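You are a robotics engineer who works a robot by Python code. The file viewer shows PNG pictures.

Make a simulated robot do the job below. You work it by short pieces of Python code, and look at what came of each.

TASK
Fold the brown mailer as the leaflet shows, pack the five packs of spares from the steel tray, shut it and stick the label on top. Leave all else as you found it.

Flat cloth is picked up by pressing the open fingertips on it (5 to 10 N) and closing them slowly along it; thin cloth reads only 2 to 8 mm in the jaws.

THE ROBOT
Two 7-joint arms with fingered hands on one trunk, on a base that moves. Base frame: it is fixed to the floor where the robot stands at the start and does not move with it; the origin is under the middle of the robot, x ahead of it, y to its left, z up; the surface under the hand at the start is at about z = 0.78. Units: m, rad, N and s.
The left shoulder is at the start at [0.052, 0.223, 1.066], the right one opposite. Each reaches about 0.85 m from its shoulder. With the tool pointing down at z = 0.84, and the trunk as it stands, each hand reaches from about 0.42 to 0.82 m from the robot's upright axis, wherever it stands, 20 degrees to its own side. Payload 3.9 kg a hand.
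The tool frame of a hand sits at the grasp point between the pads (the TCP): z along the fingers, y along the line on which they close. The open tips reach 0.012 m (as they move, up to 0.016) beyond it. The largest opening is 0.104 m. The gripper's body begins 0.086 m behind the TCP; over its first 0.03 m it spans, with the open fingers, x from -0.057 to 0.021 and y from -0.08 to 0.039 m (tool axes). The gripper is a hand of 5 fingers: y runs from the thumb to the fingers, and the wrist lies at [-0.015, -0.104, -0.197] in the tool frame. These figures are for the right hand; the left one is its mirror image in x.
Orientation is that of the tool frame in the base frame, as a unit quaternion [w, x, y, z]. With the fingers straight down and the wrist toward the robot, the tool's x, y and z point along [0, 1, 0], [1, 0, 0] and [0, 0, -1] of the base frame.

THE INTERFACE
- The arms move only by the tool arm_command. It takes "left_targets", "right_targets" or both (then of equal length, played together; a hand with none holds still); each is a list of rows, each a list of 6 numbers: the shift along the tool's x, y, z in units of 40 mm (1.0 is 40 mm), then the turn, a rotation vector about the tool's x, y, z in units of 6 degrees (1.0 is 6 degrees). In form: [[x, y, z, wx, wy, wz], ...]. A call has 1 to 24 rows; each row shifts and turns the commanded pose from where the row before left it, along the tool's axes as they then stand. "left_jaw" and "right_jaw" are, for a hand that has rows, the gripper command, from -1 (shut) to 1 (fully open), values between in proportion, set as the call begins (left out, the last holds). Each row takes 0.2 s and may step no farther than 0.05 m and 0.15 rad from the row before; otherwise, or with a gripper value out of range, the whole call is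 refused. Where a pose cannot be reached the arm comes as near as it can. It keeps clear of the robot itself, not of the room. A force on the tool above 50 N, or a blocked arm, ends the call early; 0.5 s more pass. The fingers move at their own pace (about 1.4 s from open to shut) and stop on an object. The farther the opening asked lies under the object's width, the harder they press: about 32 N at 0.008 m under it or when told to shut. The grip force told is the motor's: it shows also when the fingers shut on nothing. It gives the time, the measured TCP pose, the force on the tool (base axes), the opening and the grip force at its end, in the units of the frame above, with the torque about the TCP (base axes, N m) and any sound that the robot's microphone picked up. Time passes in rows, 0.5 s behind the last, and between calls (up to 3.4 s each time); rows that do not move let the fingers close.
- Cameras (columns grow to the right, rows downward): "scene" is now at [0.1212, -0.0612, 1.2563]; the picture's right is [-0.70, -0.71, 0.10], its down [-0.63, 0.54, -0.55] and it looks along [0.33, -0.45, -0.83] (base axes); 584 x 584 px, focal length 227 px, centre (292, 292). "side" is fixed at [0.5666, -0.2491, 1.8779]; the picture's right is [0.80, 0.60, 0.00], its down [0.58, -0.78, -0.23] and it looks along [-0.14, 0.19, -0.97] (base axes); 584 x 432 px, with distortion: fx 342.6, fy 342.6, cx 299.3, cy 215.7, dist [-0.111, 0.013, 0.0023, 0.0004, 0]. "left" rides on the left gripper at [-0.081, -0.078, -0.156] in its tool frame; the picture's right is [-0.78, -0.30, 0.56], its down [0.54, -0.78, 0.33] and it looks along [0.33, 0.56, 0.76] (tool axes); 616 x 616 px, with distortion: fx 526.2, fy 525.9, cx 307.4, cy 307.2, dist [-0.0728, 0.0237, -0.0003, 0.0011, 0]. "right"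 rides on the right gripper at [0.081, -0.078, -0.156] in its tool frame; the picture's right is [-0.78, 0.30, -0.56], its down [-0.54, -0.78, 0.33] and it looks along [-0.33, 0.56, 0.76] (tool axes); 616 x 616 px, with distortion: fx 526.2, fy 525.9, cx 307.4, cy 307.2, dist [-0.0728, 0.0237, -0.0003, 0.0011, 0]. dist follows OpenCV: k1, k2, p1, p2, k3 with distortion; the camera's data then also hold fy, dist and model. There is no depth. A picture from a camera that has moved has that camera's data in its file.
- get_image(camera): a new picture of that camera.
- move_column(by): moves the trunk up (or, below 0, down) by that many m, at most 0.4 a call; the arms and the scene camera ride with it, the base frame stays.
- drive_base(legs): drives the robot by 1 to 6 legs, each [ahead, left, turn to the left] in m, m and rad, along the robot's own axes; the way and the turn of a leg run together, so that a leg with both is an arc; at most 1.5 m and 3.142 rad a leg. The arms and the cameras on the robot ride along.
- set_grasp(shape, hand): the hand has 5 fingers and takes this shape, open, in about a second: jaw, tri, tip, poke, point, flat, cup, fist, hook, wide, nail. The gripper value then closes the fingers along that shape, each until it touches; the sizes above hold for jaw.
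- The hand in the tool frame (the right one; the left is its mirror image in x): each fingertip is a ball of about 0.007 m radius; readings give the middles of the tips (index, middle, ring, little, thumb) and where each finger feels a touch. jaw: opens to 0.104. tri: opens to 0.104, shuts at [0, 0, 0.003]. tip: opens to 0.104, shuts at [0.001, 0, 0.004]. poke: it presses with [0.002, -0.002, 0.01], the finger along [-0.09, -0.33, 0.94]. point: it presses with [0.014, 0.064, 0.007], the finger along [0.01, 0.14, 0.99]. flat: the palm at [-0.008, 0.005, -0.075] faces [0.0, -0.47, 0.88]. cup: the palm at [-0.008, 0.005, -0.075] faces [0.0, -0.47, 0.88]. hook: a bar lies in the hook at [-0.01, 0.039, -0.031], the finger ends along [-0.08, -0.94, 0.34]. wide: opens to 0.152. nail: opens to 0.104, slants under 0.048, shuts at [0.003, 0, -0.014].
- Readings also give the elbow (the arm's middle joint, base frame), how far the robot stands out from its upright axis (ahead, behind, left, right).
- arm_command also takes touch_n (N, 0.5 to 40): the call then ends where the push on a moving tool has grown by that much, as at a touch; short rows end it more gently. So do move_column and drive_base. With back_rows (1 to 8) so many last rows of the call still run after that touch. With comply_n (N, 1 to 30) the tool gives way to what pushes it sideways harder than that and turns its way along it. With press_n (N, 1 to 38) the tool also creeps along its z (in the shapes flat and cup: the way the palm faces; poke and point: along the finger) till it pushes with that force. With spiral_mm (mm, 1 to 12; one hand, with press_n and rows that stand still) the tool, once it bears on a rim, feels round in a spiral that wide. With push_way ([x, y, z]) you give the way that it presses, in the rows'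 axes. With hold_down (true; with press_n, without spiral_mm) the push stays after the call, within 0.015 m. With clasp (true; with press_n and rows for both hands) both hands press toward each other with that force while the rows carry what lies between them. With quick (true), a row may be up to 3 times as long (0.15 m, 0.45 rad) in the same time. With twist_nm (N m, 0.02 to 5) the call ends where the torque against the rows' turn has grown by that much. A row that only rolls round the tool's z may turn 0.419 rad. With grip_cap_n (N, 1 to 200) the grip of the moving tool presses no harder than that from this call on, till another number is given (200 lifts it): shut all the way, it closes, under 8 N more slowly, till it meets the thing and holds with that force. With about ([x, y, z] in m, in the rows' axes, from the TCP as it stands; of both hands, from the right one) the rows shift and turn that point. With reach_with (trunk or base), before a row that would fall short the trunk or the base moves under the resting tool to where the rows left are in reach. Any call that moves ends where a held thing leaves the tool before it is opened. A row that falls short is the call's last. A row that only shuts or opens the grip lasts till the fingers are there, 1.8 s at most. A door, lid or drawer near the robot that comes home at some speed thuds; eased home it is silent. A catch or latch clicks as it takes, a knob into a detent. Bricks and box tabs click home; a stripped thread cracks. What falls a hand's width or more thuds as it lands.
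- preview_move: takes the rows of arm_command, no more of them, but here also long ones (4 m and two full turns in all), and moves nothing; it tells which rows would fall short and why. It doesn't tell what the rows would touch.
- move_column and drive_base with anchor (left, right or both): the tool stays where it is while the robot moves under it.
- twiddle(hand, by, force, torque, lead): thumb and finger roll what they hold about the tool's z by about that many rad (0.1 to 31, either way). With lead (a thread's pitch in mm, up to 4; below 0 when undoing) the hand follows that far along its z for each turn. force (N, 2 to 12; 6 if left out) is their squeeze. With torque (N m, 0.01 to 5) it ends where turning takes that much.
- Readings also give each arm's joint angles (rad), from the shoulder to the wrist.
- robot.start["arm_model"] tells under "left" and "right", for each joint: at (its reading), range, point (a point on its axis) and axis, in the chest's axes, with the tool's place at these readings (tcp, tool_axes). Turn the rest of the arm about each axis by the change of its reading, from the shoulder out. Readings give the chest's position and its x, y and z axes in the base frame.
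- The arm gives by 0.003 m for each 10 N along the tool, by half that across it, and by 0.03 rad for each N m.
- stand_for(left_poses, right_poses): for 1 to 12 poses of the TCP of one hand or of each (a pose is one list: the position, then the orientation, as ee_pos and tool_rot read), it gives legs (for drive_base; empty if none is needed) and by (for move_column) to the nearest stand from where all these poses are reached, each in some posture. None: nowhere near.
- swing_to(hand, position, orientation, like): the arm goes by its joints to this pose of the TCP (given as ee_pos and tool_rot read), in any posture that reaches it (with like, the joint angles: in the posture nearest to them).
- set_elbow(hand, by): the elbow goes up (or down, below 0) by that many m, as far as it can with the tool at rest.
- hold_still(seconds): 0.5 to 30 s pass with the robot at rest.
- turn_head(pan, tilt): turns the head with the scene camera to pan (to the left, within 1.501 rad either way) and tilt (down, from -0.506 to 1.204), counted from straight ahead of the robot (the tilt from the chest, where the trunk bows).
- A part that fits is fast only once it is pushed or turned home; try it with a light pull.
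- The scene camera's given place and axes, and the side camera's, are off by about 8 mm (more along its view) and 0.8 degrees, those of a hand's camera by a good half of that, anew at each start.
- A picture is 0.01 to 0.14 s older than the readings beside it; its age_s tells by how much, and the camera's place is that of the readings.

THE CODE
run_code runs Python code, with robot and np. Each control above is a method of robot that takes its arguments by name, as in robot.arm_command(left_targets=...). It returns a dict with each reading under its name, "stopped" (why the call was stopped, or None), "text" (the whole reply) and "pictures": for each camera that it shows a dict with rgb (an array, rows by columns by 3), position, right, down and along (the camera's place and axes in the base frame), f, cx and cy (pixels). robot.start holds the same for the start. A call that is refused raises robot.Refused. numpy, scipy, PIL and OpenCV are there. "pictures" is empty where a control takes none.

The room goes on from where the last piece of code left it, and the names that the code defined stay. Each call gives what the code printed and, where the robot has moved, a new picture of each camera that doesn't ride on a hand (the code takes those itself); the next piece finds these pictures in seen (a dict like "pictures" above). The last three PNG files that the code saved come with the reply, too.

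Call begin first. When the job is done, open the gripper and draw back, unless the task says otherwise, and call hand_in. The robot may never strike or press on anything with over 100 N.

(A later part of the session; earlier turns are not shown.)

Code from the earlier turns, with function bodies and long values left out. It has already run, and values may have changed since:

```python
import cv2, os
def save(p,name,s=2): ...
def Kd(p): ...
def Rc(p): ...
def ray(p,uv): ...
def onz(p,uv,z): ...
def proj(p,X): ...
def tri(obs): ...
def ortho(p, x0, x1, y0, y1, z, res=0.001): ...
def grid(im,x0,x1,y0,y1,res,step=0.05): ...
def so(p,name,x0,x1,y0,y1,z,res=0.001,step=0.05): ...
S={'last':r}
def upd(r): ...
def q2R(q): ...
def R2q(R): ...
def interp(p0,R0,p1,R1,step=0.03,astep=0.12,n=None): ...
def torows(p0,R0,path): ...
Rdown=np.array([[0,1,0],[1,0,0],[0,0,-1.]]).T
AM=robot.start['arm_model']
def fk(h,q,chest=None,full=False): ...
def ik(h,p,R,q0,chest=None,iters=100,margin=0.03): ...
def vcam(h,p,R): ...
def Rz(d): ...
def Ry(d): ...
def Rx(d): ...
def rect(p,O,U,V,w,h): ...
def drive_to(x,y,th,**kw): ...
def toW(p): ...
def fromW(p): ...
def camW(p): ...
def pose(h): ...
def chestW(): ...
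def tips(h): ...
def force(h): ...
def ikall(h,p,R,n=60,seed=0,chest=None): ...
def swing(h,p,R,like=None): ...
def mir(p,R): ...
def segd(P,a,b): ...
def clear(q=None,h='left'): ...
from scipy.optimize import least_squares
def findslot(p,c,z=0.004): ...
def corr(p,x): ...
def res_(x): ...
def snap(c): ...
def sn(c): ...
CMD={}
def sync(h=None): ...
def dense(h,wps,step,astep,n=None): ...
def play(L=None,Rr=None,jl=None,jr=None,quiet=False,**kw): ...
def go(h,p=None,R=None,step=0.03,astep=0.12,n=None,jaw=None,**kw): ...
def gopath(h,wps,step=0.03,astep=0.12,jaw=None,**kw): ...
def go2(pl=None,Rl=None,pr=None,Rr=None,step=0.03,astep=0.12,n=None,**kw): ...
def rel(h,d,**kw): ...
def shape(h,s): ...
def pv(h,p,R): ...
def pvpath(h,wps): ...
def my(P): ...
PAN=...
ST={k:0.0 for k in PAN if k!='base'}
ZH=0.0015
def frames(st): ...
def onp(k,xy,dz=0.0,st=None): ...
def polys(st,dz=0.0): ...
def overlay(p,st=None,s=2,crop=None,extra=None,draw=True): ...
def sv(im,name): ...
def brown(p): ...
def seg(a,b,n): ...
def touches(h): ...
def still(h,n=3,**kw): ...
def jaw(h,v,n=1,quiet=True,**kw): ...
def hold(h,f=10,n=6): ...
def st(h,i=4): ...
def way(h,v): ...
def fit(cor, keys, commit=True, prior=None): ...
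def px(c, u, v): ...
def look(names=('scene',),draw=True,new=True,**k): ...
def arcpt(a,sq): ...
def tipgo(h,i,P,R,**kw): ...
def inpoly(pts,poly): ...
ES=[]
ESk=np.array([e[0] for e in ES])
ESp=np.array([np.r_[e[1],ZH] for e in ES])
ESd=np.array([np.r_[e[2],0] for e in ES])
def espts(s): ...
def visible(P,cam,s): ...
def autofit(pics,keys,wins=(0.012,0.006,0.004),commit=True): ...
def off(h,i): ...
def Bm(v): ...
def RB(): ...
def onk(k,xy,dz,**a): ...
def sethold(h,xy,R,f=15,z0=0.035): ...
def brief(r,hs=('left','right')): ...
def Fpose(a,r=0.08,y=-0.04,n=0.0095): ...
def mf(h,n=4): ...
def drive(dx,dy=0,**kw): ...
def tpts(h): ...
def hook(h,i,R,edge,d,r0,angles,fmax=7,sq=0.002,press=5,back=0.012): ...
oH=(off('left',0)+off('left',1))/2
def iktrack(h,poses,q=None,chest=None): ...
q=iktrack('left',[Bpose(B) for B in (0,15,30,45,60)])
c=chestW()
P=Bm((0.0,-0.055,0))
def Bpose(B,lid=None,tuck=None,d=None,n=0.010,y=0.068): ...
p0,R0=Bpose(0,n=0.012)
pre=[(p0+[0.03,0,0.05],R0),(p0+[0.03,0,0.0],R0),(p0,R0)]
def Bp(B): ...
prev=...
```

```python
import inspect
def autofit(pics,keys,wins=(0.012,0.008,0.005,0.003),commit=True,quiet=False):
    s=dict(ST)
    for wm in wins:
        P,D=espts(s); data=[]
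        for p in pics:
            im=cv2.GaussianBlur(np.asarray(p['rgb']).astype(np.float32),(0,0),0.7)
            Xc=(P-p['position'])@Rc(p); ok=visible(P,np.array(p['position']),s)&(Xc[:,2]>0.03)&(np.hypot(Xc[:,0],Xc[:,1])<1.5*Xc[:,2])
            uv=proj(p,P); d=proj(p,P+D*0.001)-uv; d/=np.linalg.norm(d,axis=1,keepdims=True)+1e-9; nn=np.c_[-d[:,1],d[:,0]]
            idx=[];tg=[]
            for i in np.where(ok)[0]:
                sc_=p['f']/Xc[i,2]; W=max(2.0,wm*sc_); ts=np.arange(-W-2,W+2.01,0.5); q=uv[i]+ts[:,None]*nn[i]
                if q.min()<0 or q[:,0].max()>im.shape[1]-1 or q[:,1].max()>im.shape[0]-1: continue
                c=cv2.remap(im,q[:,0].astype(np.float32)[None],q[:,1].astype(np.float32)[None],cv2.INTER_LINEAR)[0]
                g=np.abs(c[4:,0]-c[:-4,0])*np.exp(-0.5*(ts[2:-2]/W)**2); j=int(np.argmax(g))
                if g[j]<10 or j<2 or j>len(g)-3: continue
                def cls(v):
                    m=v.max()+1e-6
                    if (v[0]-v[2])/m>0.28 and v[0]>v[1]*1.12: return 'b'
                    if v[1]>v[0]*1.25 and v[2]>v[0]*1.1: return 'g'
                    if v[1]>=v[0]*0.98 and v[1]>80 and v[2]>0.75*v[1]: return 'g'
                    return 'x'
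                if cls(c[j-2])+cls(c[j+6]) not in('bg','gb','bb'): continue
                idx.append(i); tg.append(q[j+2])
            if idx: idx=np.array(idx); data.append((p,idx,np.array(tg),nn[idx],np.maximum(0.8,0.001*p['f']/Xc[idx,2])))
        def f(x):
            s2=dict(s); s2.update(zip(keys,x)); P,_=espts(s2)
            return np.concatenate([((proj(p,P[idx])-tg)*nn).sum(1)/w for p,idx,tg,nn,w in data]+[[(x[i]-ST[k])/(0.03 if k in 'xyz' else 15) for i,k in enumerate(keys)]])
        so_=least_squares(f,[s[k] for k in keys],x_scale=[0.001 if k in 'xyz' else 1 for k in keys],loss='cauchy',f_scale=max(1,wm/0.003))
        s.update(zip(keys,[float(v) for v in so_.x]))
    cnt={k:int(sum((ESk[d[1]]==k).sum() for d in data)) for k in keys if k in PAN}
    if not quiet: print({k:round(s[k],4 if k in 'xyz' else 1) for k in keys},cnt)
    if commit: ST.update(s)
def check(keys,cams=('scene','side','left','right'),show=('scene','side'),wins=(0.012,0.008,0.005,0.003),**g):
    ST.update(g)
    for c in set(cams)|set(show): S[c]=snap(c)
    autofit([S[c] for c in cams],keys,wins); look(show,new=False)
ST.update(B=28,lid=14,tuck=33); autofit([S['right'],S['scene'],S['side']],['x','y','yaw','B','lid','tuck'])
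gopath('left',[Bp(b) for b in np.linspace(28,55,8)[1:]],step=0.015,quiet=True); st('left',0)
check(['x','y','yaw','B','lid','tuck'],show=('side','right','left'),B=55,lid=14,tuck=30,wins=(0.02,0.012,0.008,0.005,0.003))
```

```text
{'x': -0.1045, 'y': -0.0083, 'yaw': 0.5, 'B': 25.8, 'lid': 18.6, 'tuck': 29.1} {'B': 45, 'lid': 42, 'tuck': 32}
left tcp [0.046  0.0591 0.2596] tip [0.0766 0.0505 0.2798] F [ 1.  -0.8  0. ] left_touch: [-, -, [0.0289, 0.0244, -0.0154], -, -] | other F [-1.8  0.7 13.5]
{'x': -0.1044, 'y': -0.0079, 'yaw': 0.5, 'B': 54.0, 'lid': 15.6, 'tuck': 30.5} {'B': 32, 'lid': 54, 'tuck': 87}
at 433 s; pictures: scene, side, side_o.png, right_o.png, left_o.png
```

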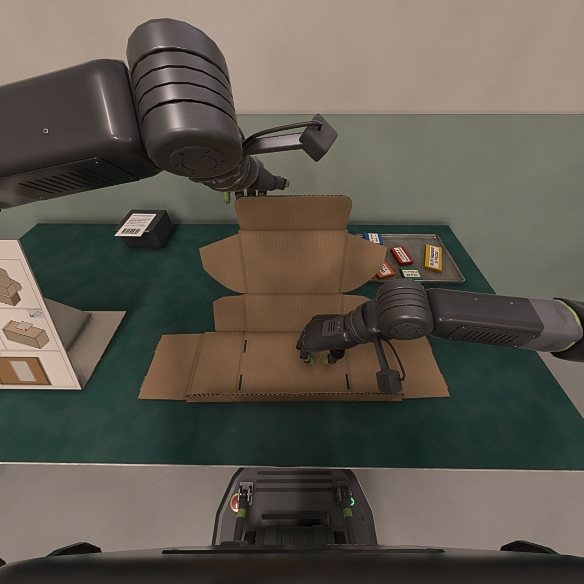

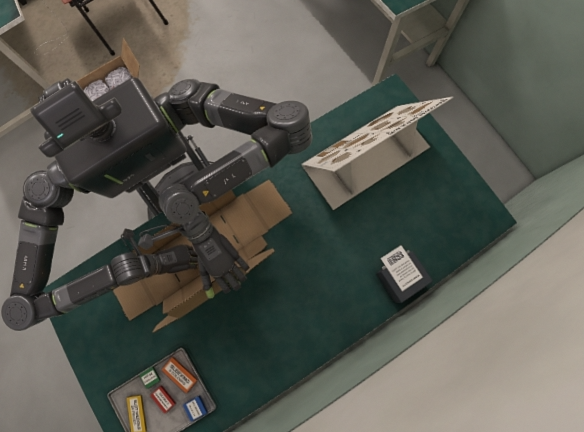

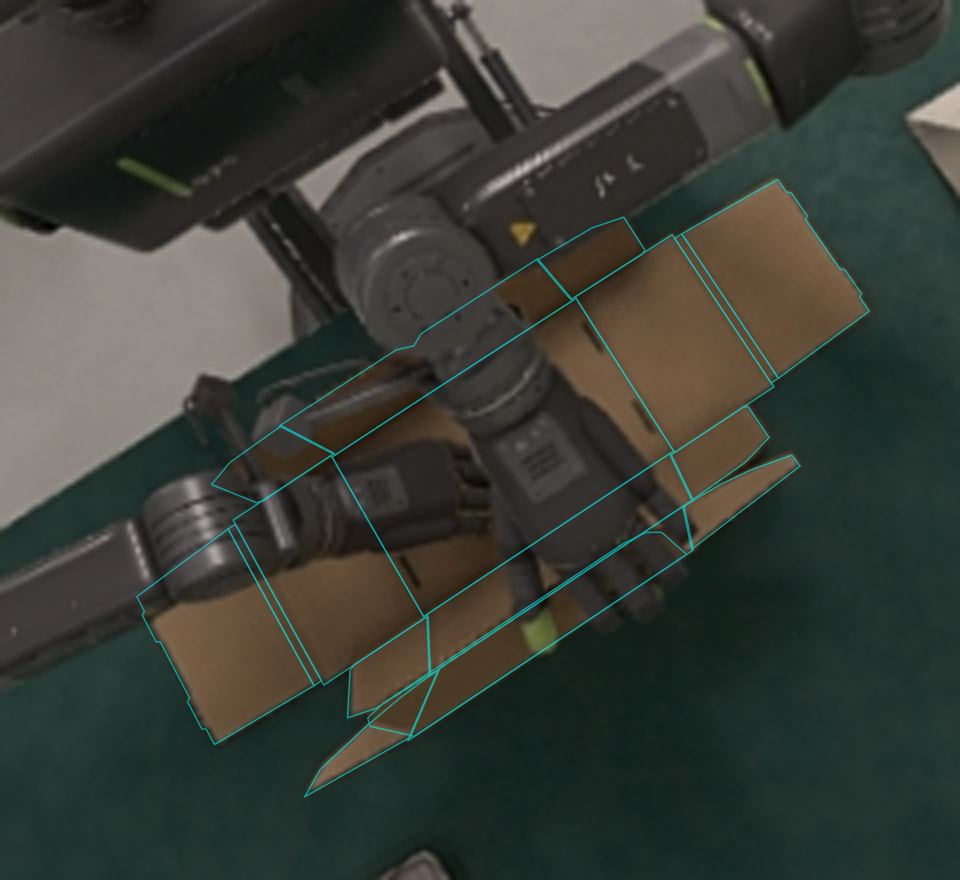

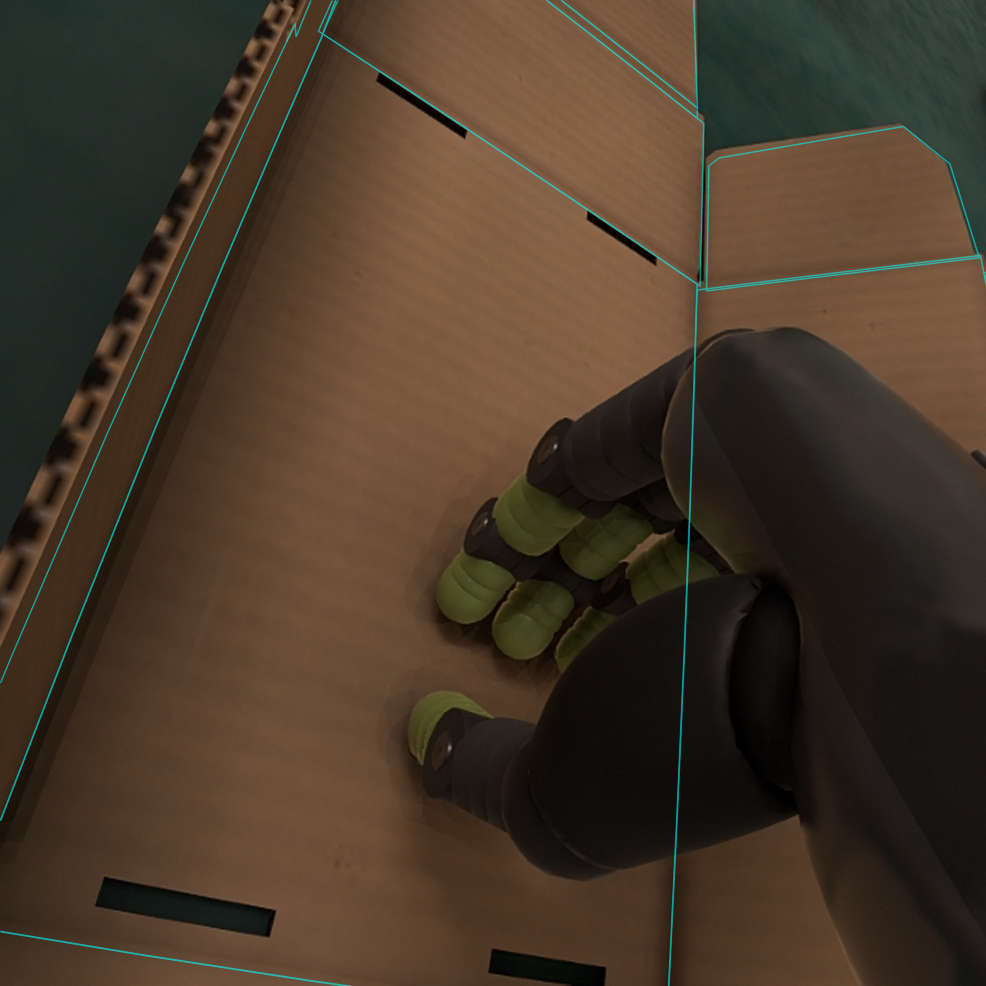

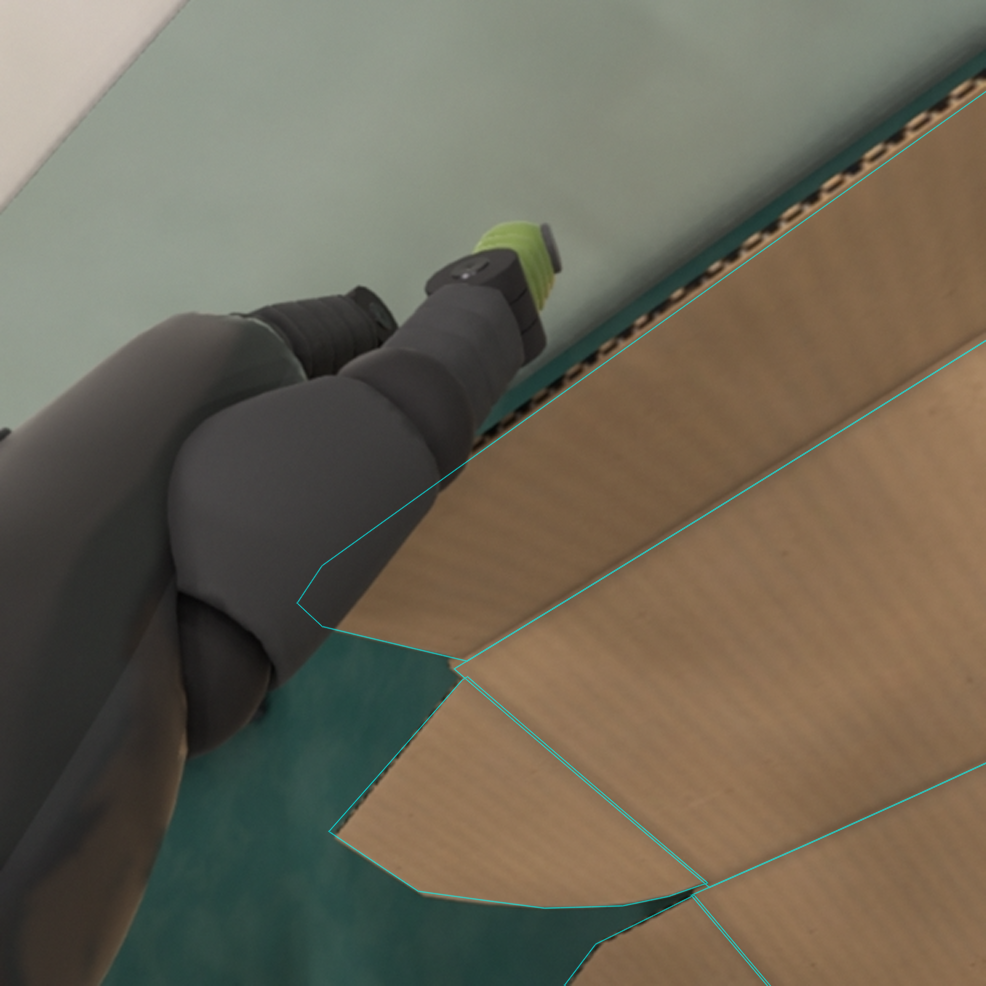

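```python
cl,cr=CMD['left'],CMD['right']
drive(-0.19,anchor='both'); brief(S['last']); print(cl[0],cr[0])
hold('right',14,4)
gopath('left',[Bp(b) for b in np.linspace(55,82,8)[1:]],step=0.015,quiet=True); st('left',0)
check(['x','y','yaw','B','lid','tuck'],show=('side','scene','left'),B=81,lid=14,tuck=30,wins=(0.02,0.012,0.008,0.005,0.003))
```

```text
[-0.4443 -0.0065  0.    ] -0.07949457785641556 None
t=434.1 | left p=[0.0461 0.0594 0.2593] F=[0.7 0.7 0. ] op=0.0400 g=0.1 el=[-0.12  0.37  0.39] | right p=[-0.1016 -0.0602  0.016 ] F=[-0.7  0.2 15.2] op=0.0145 g=0.0 el=[-0.17 -0.47  0.22]
  >> cut short: leg 1
[0.0433 0.0608 0.2607] [-0.1035 -0.0618  0.0147]
t=435.5 | right p=[-0.1031 -0.0619  0.0154] F=[-1.1  0.4 14. ] op=0.0165 g=0.1 el=[-0.17 -0.47  0.22]
left tcp [-0.0841  0.0593  0.2759] tip [-0.0546  0.0502  0.2976] F [ 1.3 -0.5  1.3] left_touch: [-, -, [0.0322, 0.0272, -0.0083], -, -] | other F [-0.1 -1.4 15.4]
{'x': -0.1053, 'y': -0.0074, 'yaw': 0.7, 'B': 76.8, 'lid': 19.6, 'tuck': 29.9} {'B': 33, 'lid': 59, 'tuck': 92}
at 439 s; pictures: scene, side, side_o.png, scene_o.png, left_o.png
```

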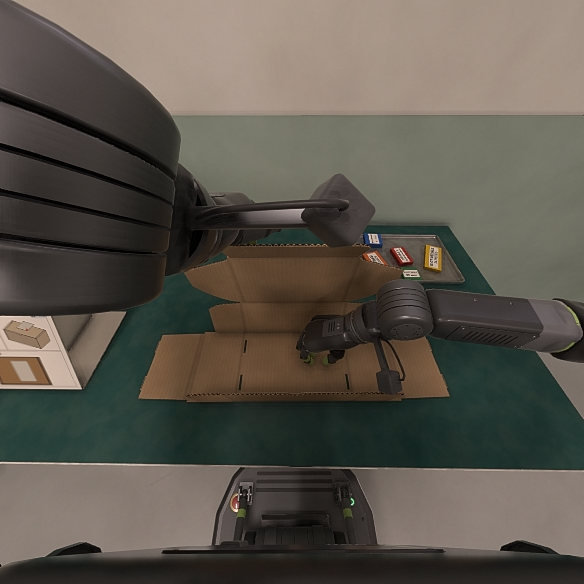

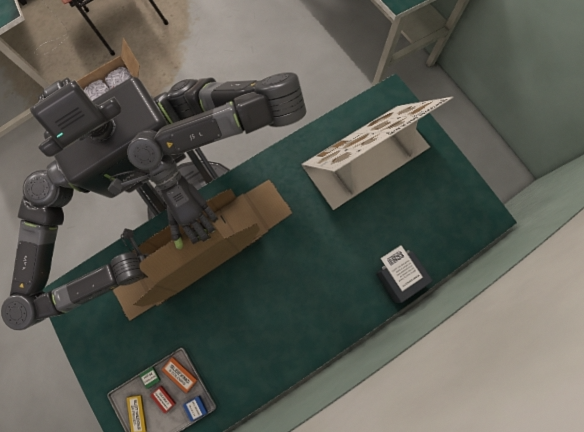

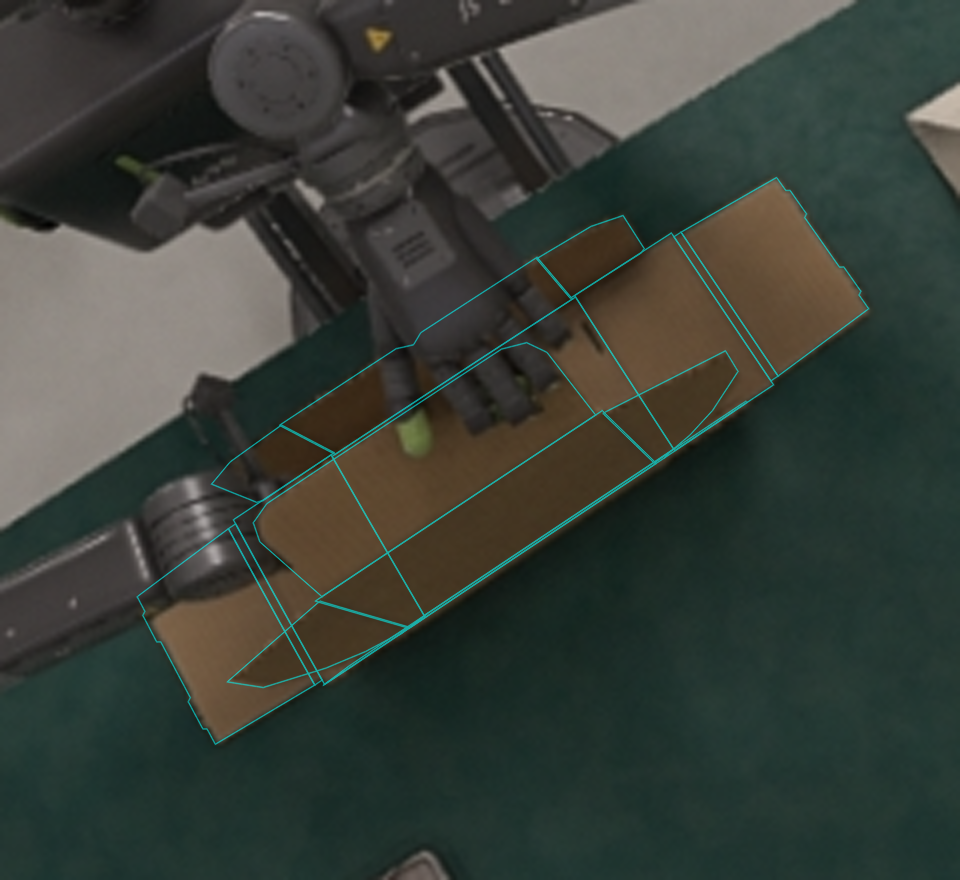

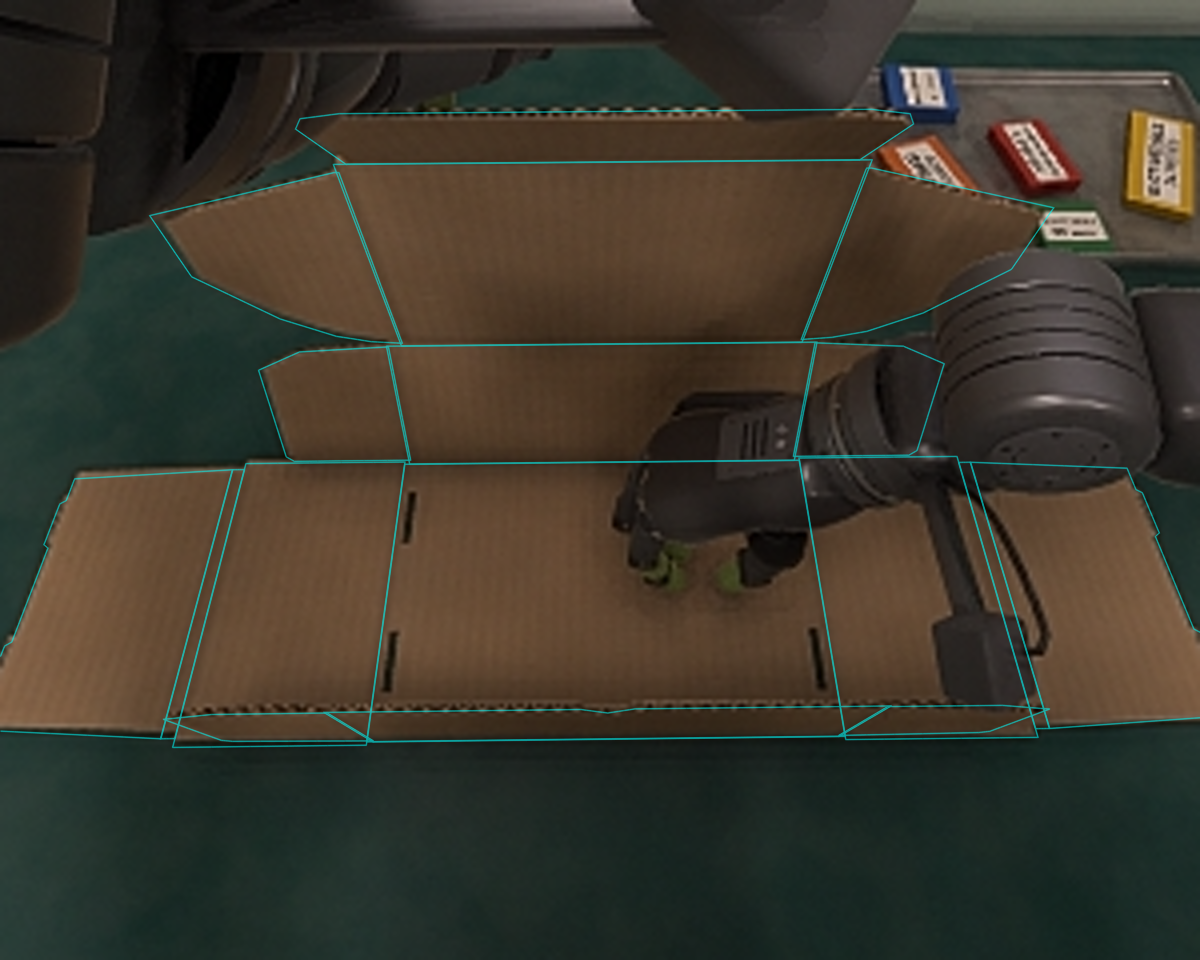

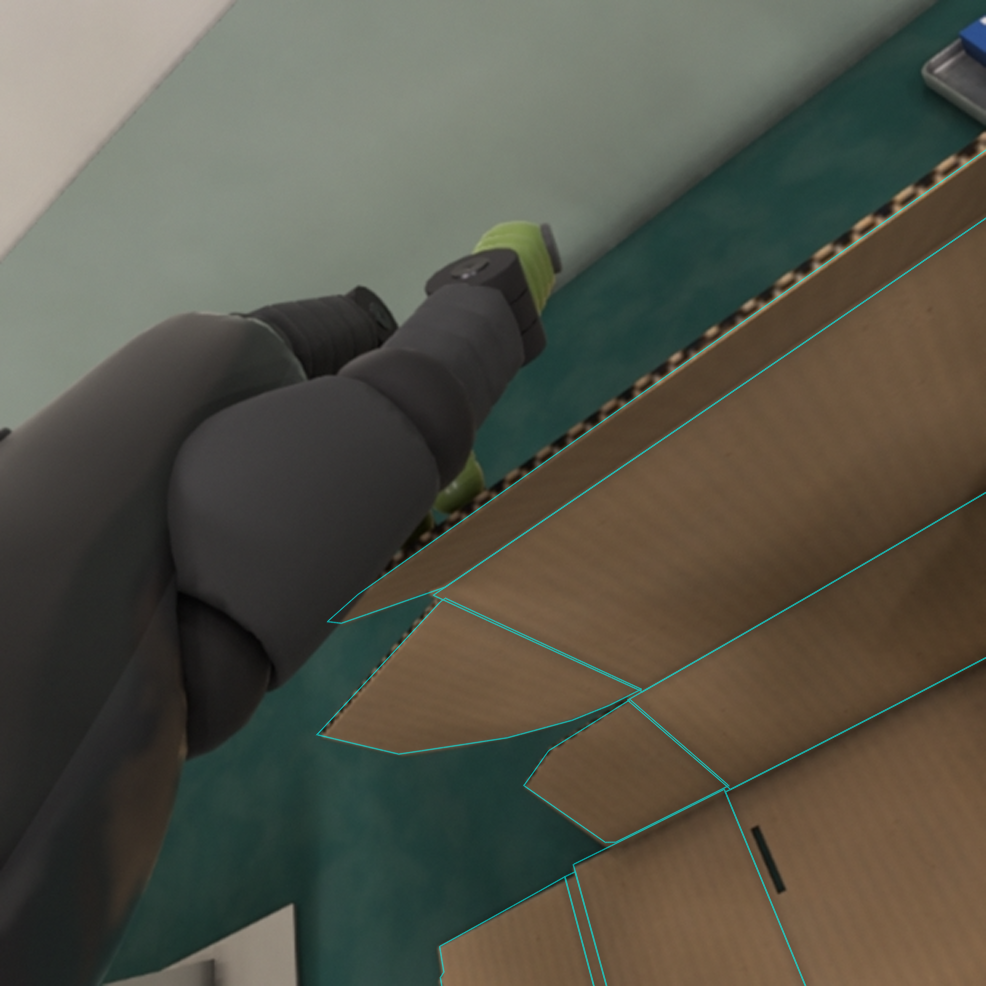

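```python
gopath('left',[Bpose(b,lid=l,tuck=t,d=0.062) for b,l,t in ((70,16,29),(62,12,27),(54,8,26),(46,5,25),(38,2,24),(34,0,22))],step=0.015,quiet=True); st('left',0)
check(['x','y','yaw','B','lid','tuck'],show=('side','scene','left'),B=40,lid=2,tuck=24,wins=(0.02,0.012,0.008,0.005,0.003))
```

```text
left tcp [0.1767 0.0642 0.1676] tip [0.21   0.0555 0.1829] F [ 2.1 -0.2  1.1] left_touch: [-, -, -, -, [-0.0446, 0.0326, -0.0427]] | other F [ 0.  -0.3 12.8]
{'x': -0.105, 'y': -0.0087, 'yaw': 0.5, 'B': 27.7, 'lid': 11.3, 'tuck': 22.5} {'B': 41, 'lid': 42, 'tuck': 51}
at 444 s; pictures: scene, side, side_o.png, scene_o.png, left_o.png
```

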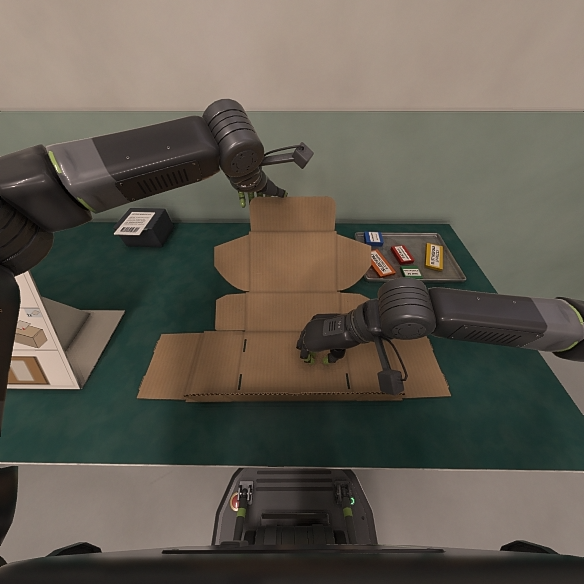

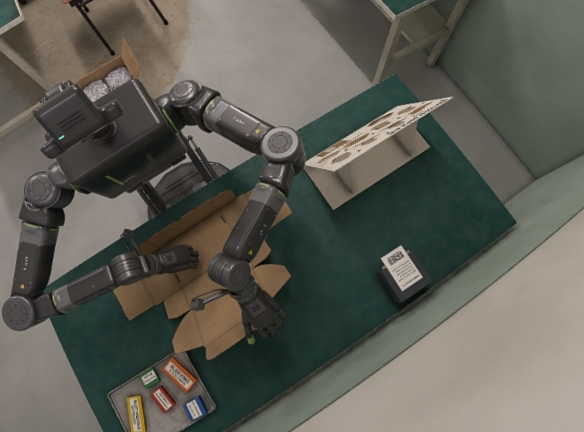

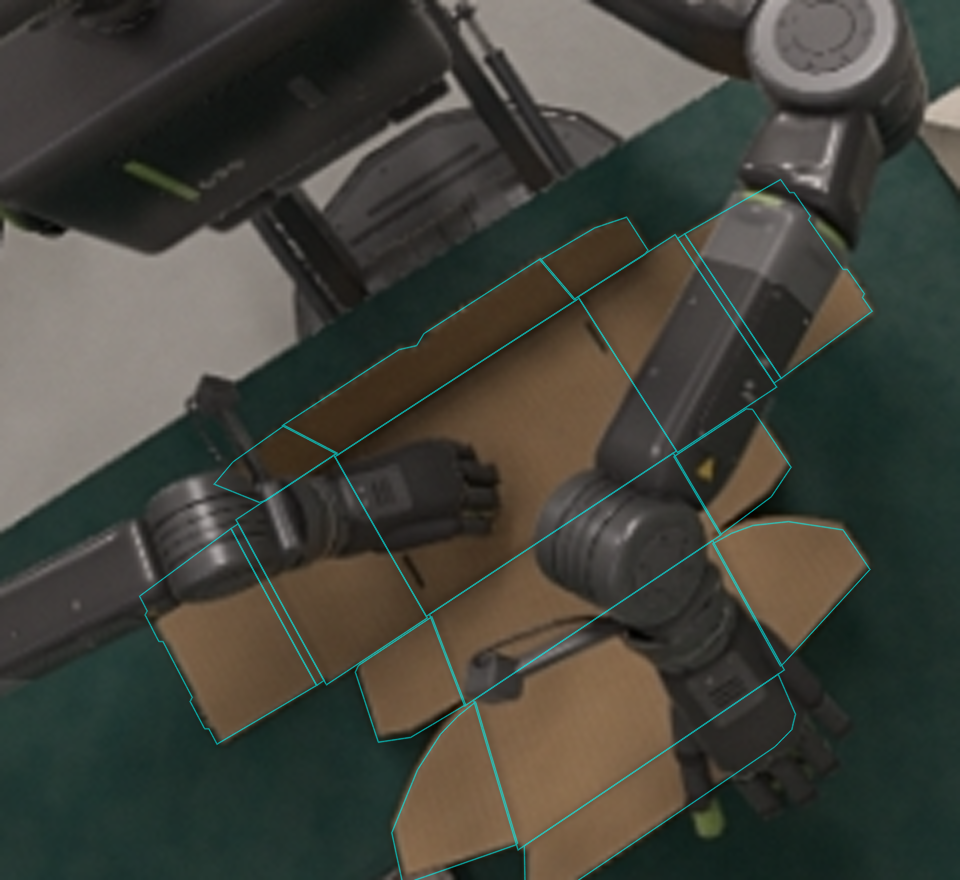

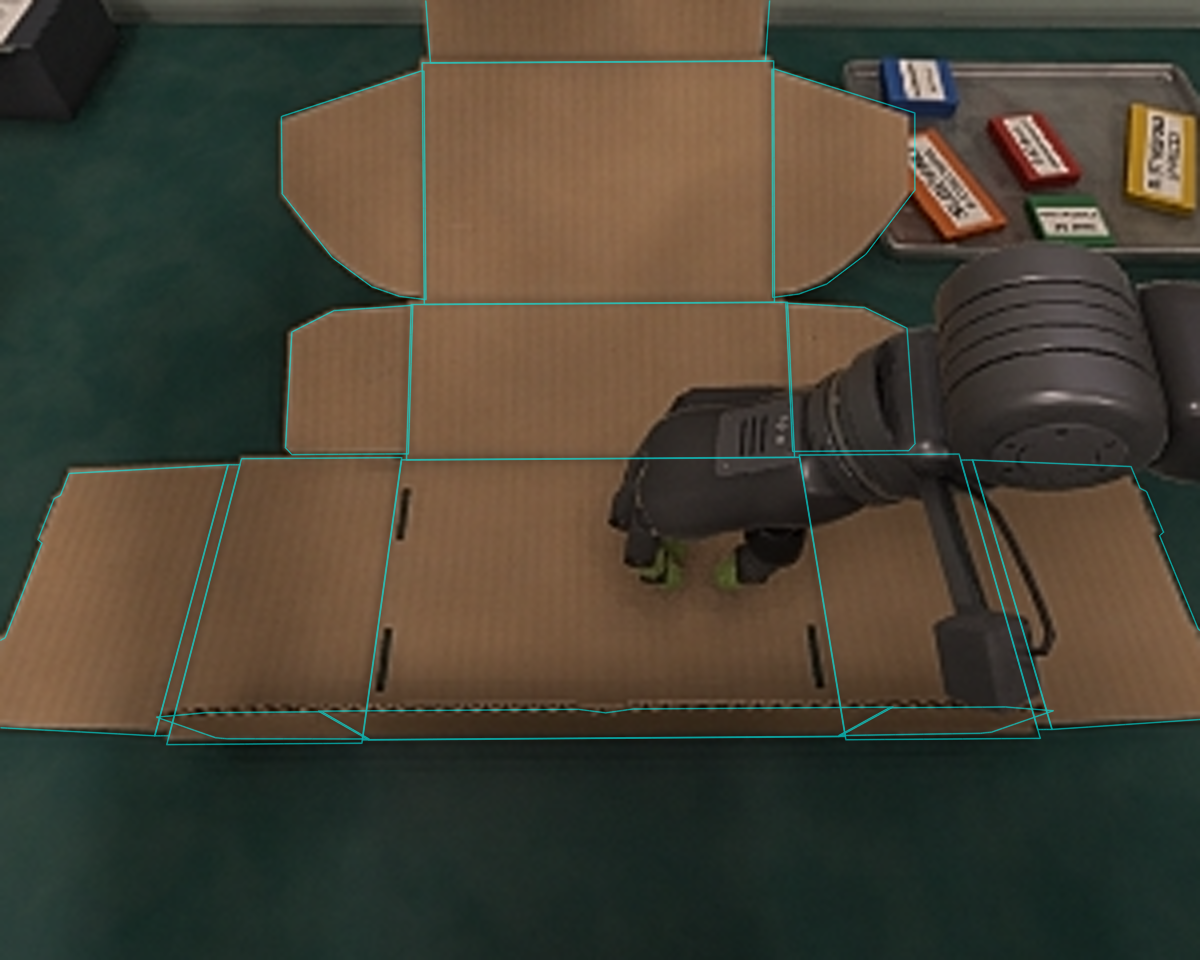

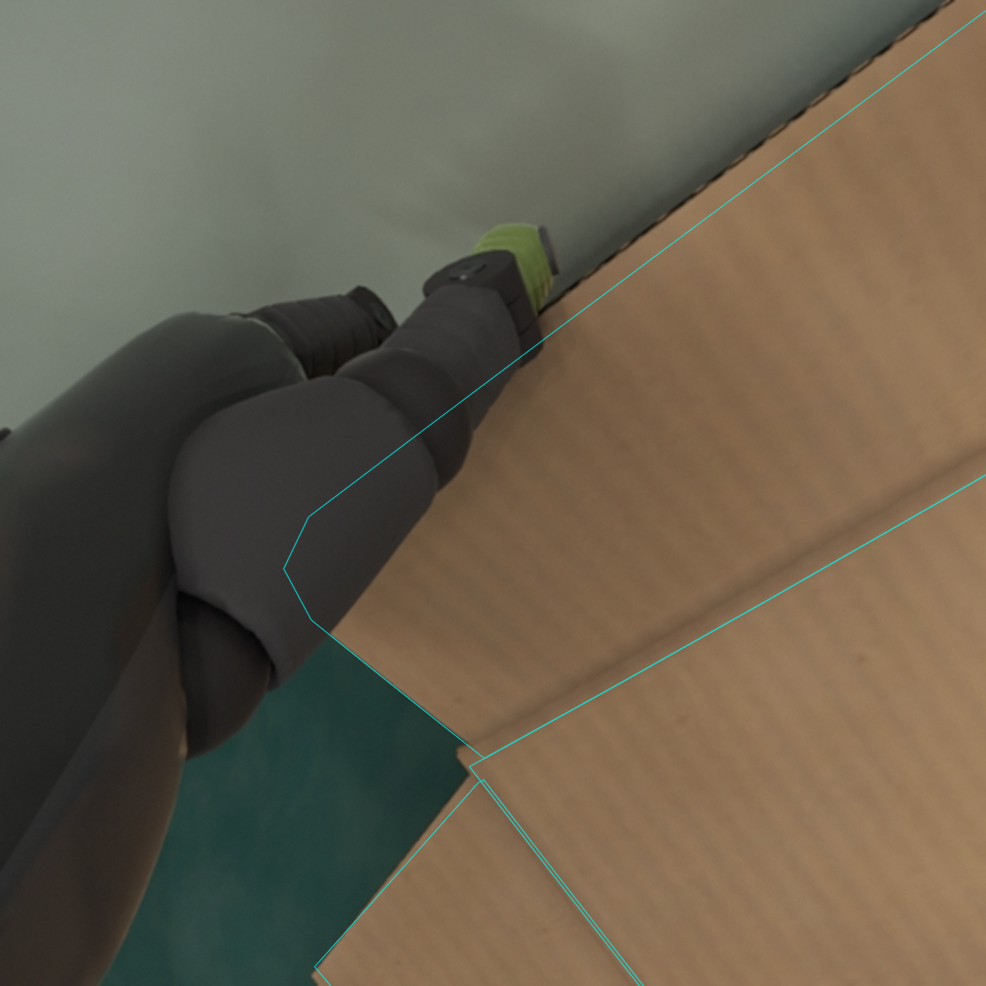

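```python
def rebuild():
    global ES,ESk,ESp,ESd
    ES=[]
    for k,(par,pt,ax,P) in PAN.items():
        P=np.array(P,float)
        for i in range(len(P)):
            a,b=P[i],P[(i+1)%len(P)]; L=np.linalg.norm(b-a)
            if L<0.012: continue
            m=max(1,int(L/0.01))
            for t in (np.arange(m)+.5)/m: ES.append((k,a+(b-a)*t,(b-a)/L))
    ESk=np.array([e[0] for e in ES]); ESp=np.array([np.r_[e[1],ZH] for e in ES]); ESd=np.array([np.r_[e[2],0] for e in ES])
PAN['lid']=('B',(0.171,0),(0,-1,0),[(0.171,-0.107),(0.3195,-0.107),(0.3195,0.107),(0.171,0.107)])
PAN['B']=('base',(0.0765,0),(0,-1,0),[(0.0765,-0.115),(0.171,-0.115),(0.171,0.115),(0.0765,0.115)])
PAN['tuck']=('lid',(0.3195,0),(0,-1,0),[(x+0.0025,y) for x,y in PAN['tuck'][3]])
rebuild()
rel('left',(0.015,0,0.025),step=0.008,quiet=True); st('left',0)
rel('left',(0.015,0,0.025),step=0.008,quiet=True); st('left',0)
check(['x','y','yaw','B','lid','tuck'],show=('scene','left'),B=36,lid=5,tuck=24,wins=(0.02,0.012,0.008,0.005,0.003))
```

```text
left tcp [0.1918 0.0632 0.1931] tip [0.2252 0.0545 0.2084] F [ 0.8 -0.6 -0.6] None | other F [-0.4 -1.3 16.3]
left tcp [0.2053 0.0636 0.2179] tip [0.2387 0.0548 0.2332] F [-0.4 -0.3  1. ] None | other F [-0.9 -0.3 12.9]
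{'x': -0.1047, 'y': -0.0083, 'yaw': 0.5, 'B': 21.2, 'lid': 23.3, 'tuck': 13.6} {'B': 54, 'lid': 55, 'tuck': 67}
at 447 s; pictures: scene, side, scene_o.png, left_o.png
```

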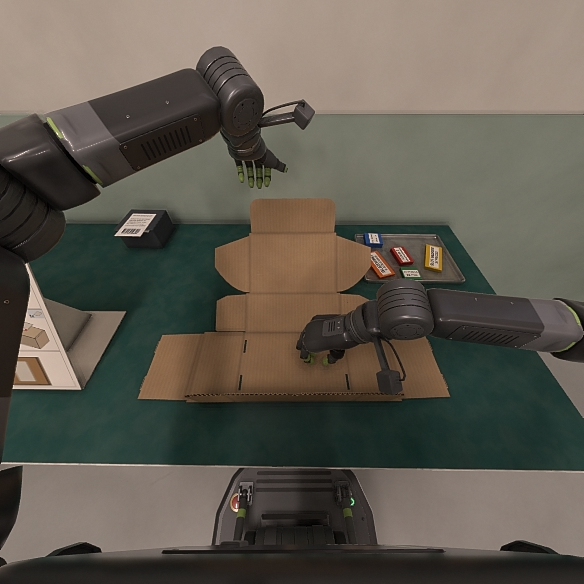

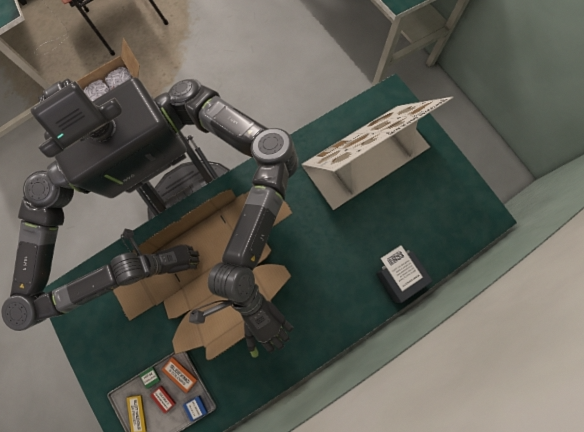

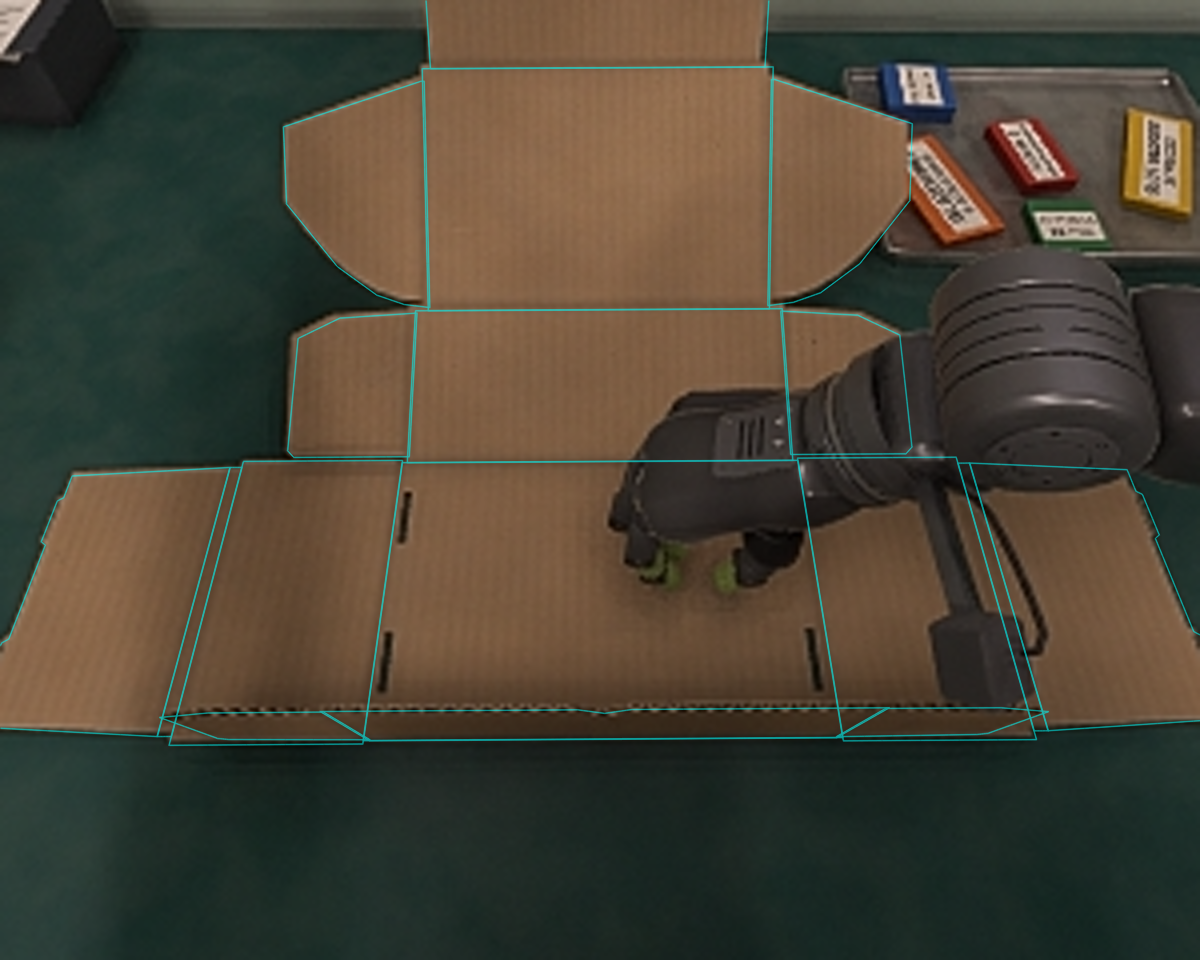

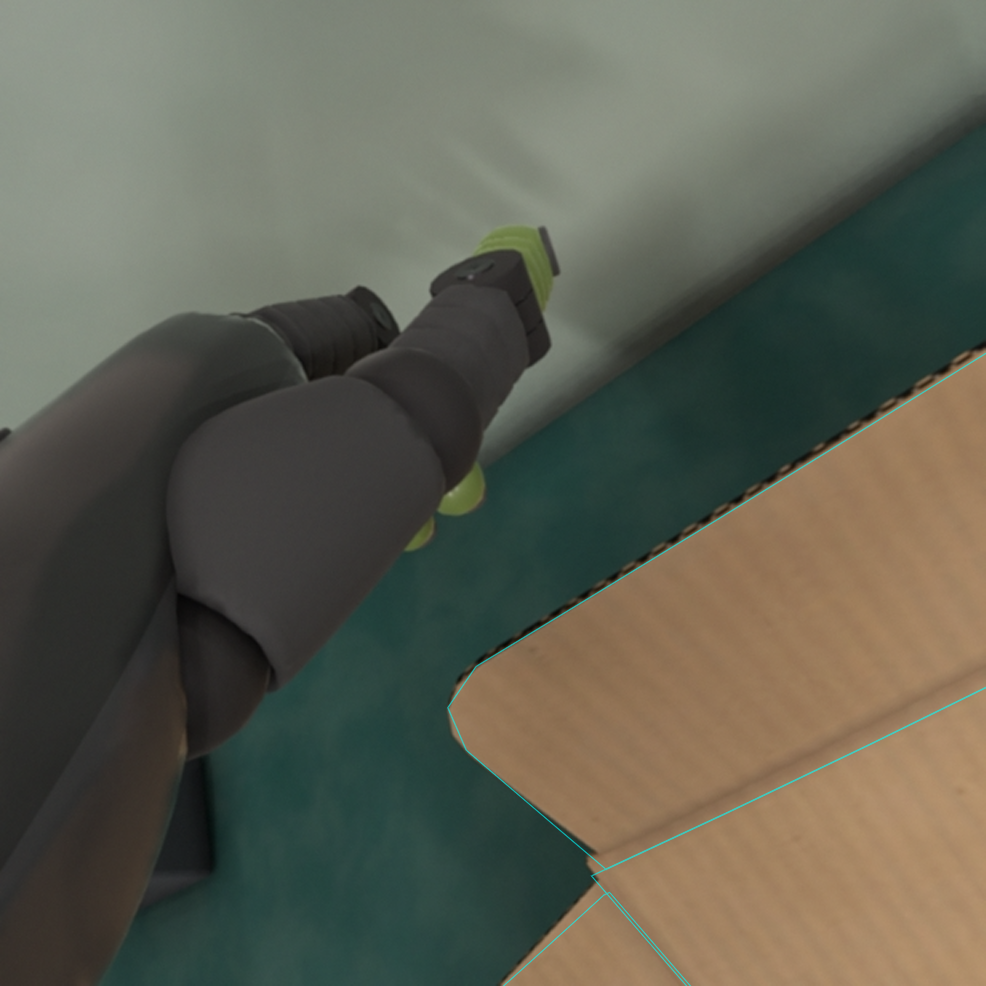

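```python
ims=[]
for B in (24,28,32,36):
    s=dict(ST); s.update(B=B,lid=10)
    im=overlay(S['right'],s,s=3,crop=(416,60,616,260)); cv2.putText(im,str(B),(10,30),0,1,(255,255,0),2); ims.append(im)
sv(np.vstack([np.hstack(ims[:2]),np.hstack(ims[2:])]),'a.png')
```

```text
at 447 s; pictures: a.png
```

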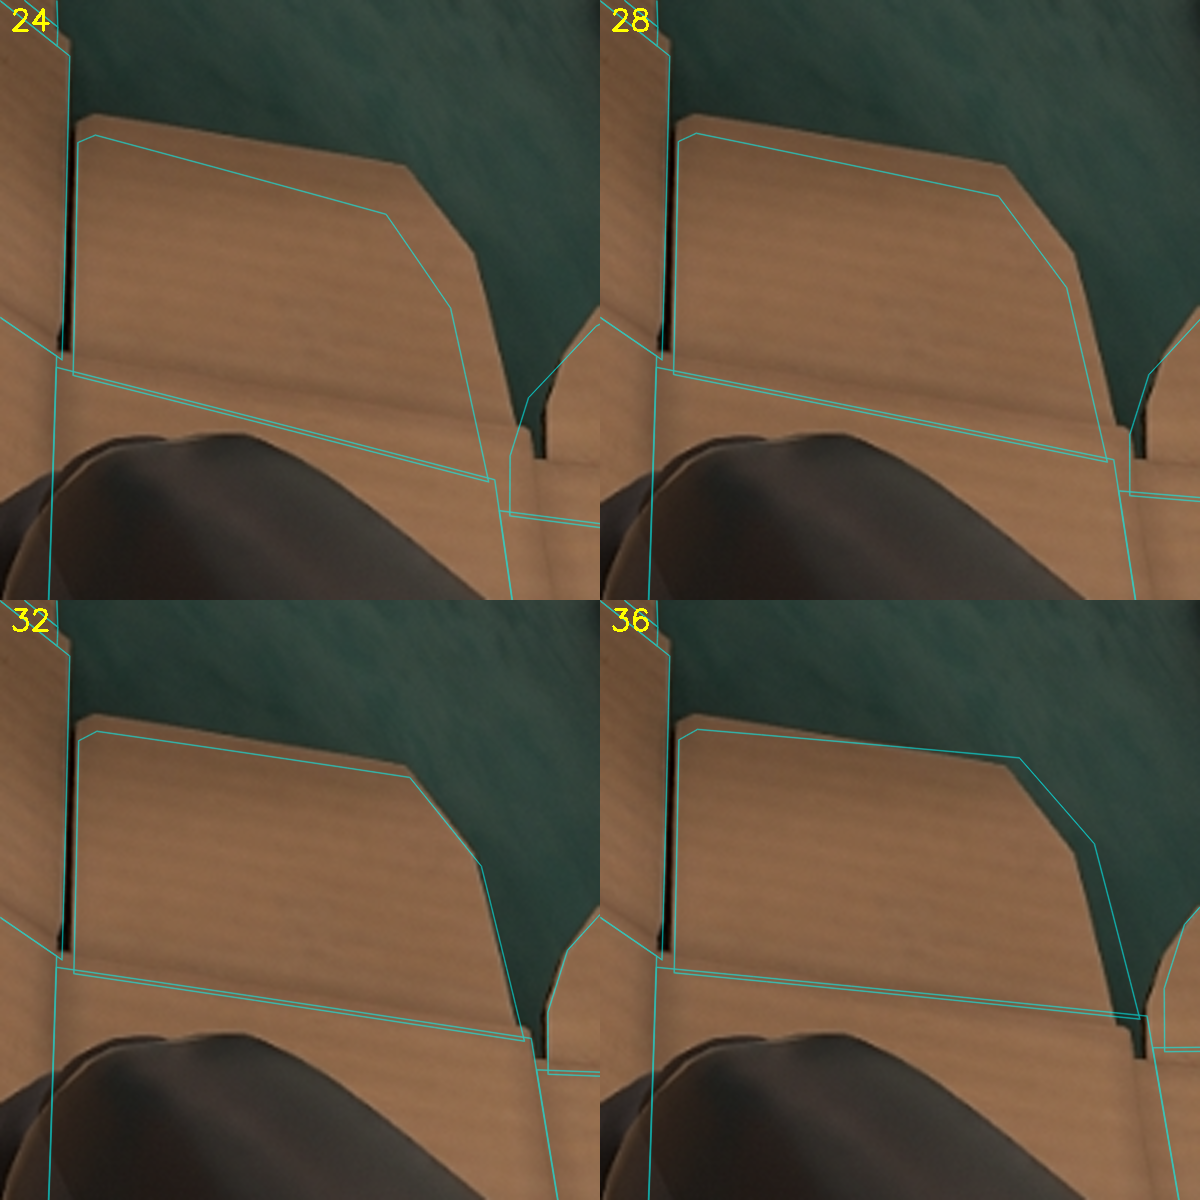

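```python
def cls(v):
    m=v.max()+1e-6
    if (v[0]-v[2])/m>0.28 and v[0]>v[1]*1.12: return 'b'
    if v[1]>v[0]*1.25 and v[2]>v[0]*1.1: return 'g'
    if v[1]>=v[0]*0.98 and v[1]>80 and v[2]>0.75*v[1]: return 'g'
    return 'x'
def autofit(pics,keys,wins=(0.012,0.008,0.005,0.003),commit=True,quiet=False):
    s=dict(ST); nu=np.zeros((len(pics),3)); nk=len(keys)
    ims=[cv2.GaussianBlur(np.asarray(p['rgb']).astype(np.float32),(0,0),0.7) for p in pics]
    for wm in wins:
        P0,D=espts(s); data=[]
        for ip,p in enumerate(pics):
            im=ims[ip]; P=P0+nu[ip]
            Xc=(P-p['position'])@Rc(p); ok=visible(P0,np.array(p['position']),s)&(Xc[:,2]>0.03)&(np.hypot(Xc[:,0],Xc[:,1])<1.5*Xc[:,2])
            uv=proj(p,P); d=proj(p,P+D*0.001)-uv; d/=np.linalg.norm(d,axis=1,keepdims=True)+1e-9; nn=np.c_[-d[:,1],d[:,0]]
            idx=[];tg=[]
            for i in np.where(ok)[0]:
                sc_=p['f']/Xc[i,2]; W=max(2.0,wm*sc_); ts=np.arange(-W-2,W+2.01,0.5); q=uv[i]+ts[:,None]*nn[i]
                if q.min()<0 or q[:,0].max()>im.shape[1]-1 or q[:,1].max()>im.shape[0]-1: continue
                c=cv2.remap(im,q[:,0].astype(np.float32)[None],q[:,1].astype(np.float32)[None],cv2.INTER_LINEAR)[0]
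                g=np.abs(c[4:,0]-c[:-4,0])*np.exp(-0.5*(ts[2:-2]/W)**2); j=int(np.argmax(g))
                if g[j]<10 or j<2 or j>len(g)-3: continue
                if cls(c[j-2])+cls(c[j+6]) not in('bg','gb','bb'): continue
                idx.append(i); tg.append(q[j+2])
            if idx: idx=np.array(idx); data.append((ip,idx,np.array(tg),nn[idx],np.maximum(0.8,0.0018*p['f']/Xc[idx,2])))
        def f(x):
            s2=dict(s); s2.update(zip(keys,x[:nk])); P,_=espts(s2); n_=x[nk:].reshape(-1,3)
            r=np.concatenate([((proj(pics[ip],P[idx]+n_[ip])-tg)*nn).sum(1)/w for ip,idx,tg,nn,w in data])
            c=max(1,wm/0.004); r=np.sign(r)*c*np.sqrt(np.log1p((r/c)**2))
            return np.r_[r,[(x[i]-ST[k])/(0.02 if k in 'xyz' else 10) for i,k in enumerate(keys)],x[nk:]/0.0005]
        so_=least_squares(f,np.r_[[s[k] for k in keys],nu.ravel()],x_scale=[0.001 if k in 'xyz' else 1 for k in keys]+[0.001]*nu.size,max_nfev=15)
        s.update(zip(keys,[float(v) for v in so_.x[:nk]])); nu=so_.x[nk:].reshape(-1,3)
    cnt={k:int(sum((ESk[d[1]]==k).sum() for d in data)) for k in keys if k in PAN}
    if not quiet: print({k:round(s[k],4 if k in 'xyz' else 1) for k in keys},cnt,(nu*1000).round(1).tolist())
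    if commit: ST.update(s)
ST.update(B=32,lid=8,tuck=24)
autofit([S[c] for c in ('scene','side','left','right')],['x','y','yaw','F','B','lid','tuck'])
look(('left','right','side'),new=False)
```

```text
{'x': -0.1051, 'y': -0.0081, 'yaw': 0.5, 'F': 84.0, 'B': 21.1, 'lid': 22.7, 'tuck': 15.0} {'F': 74, 'B': 52, 'lid': 53, 'tuck': 64} [[1.4, -0.4, -0.1], [-1.2, 0.4, 0.3], [0.2, 0.1, 0.1], [-0.4, -0.1, -0.2]]
at 447 s; pictures: left_o.png, right_o.png, side_o.png
```

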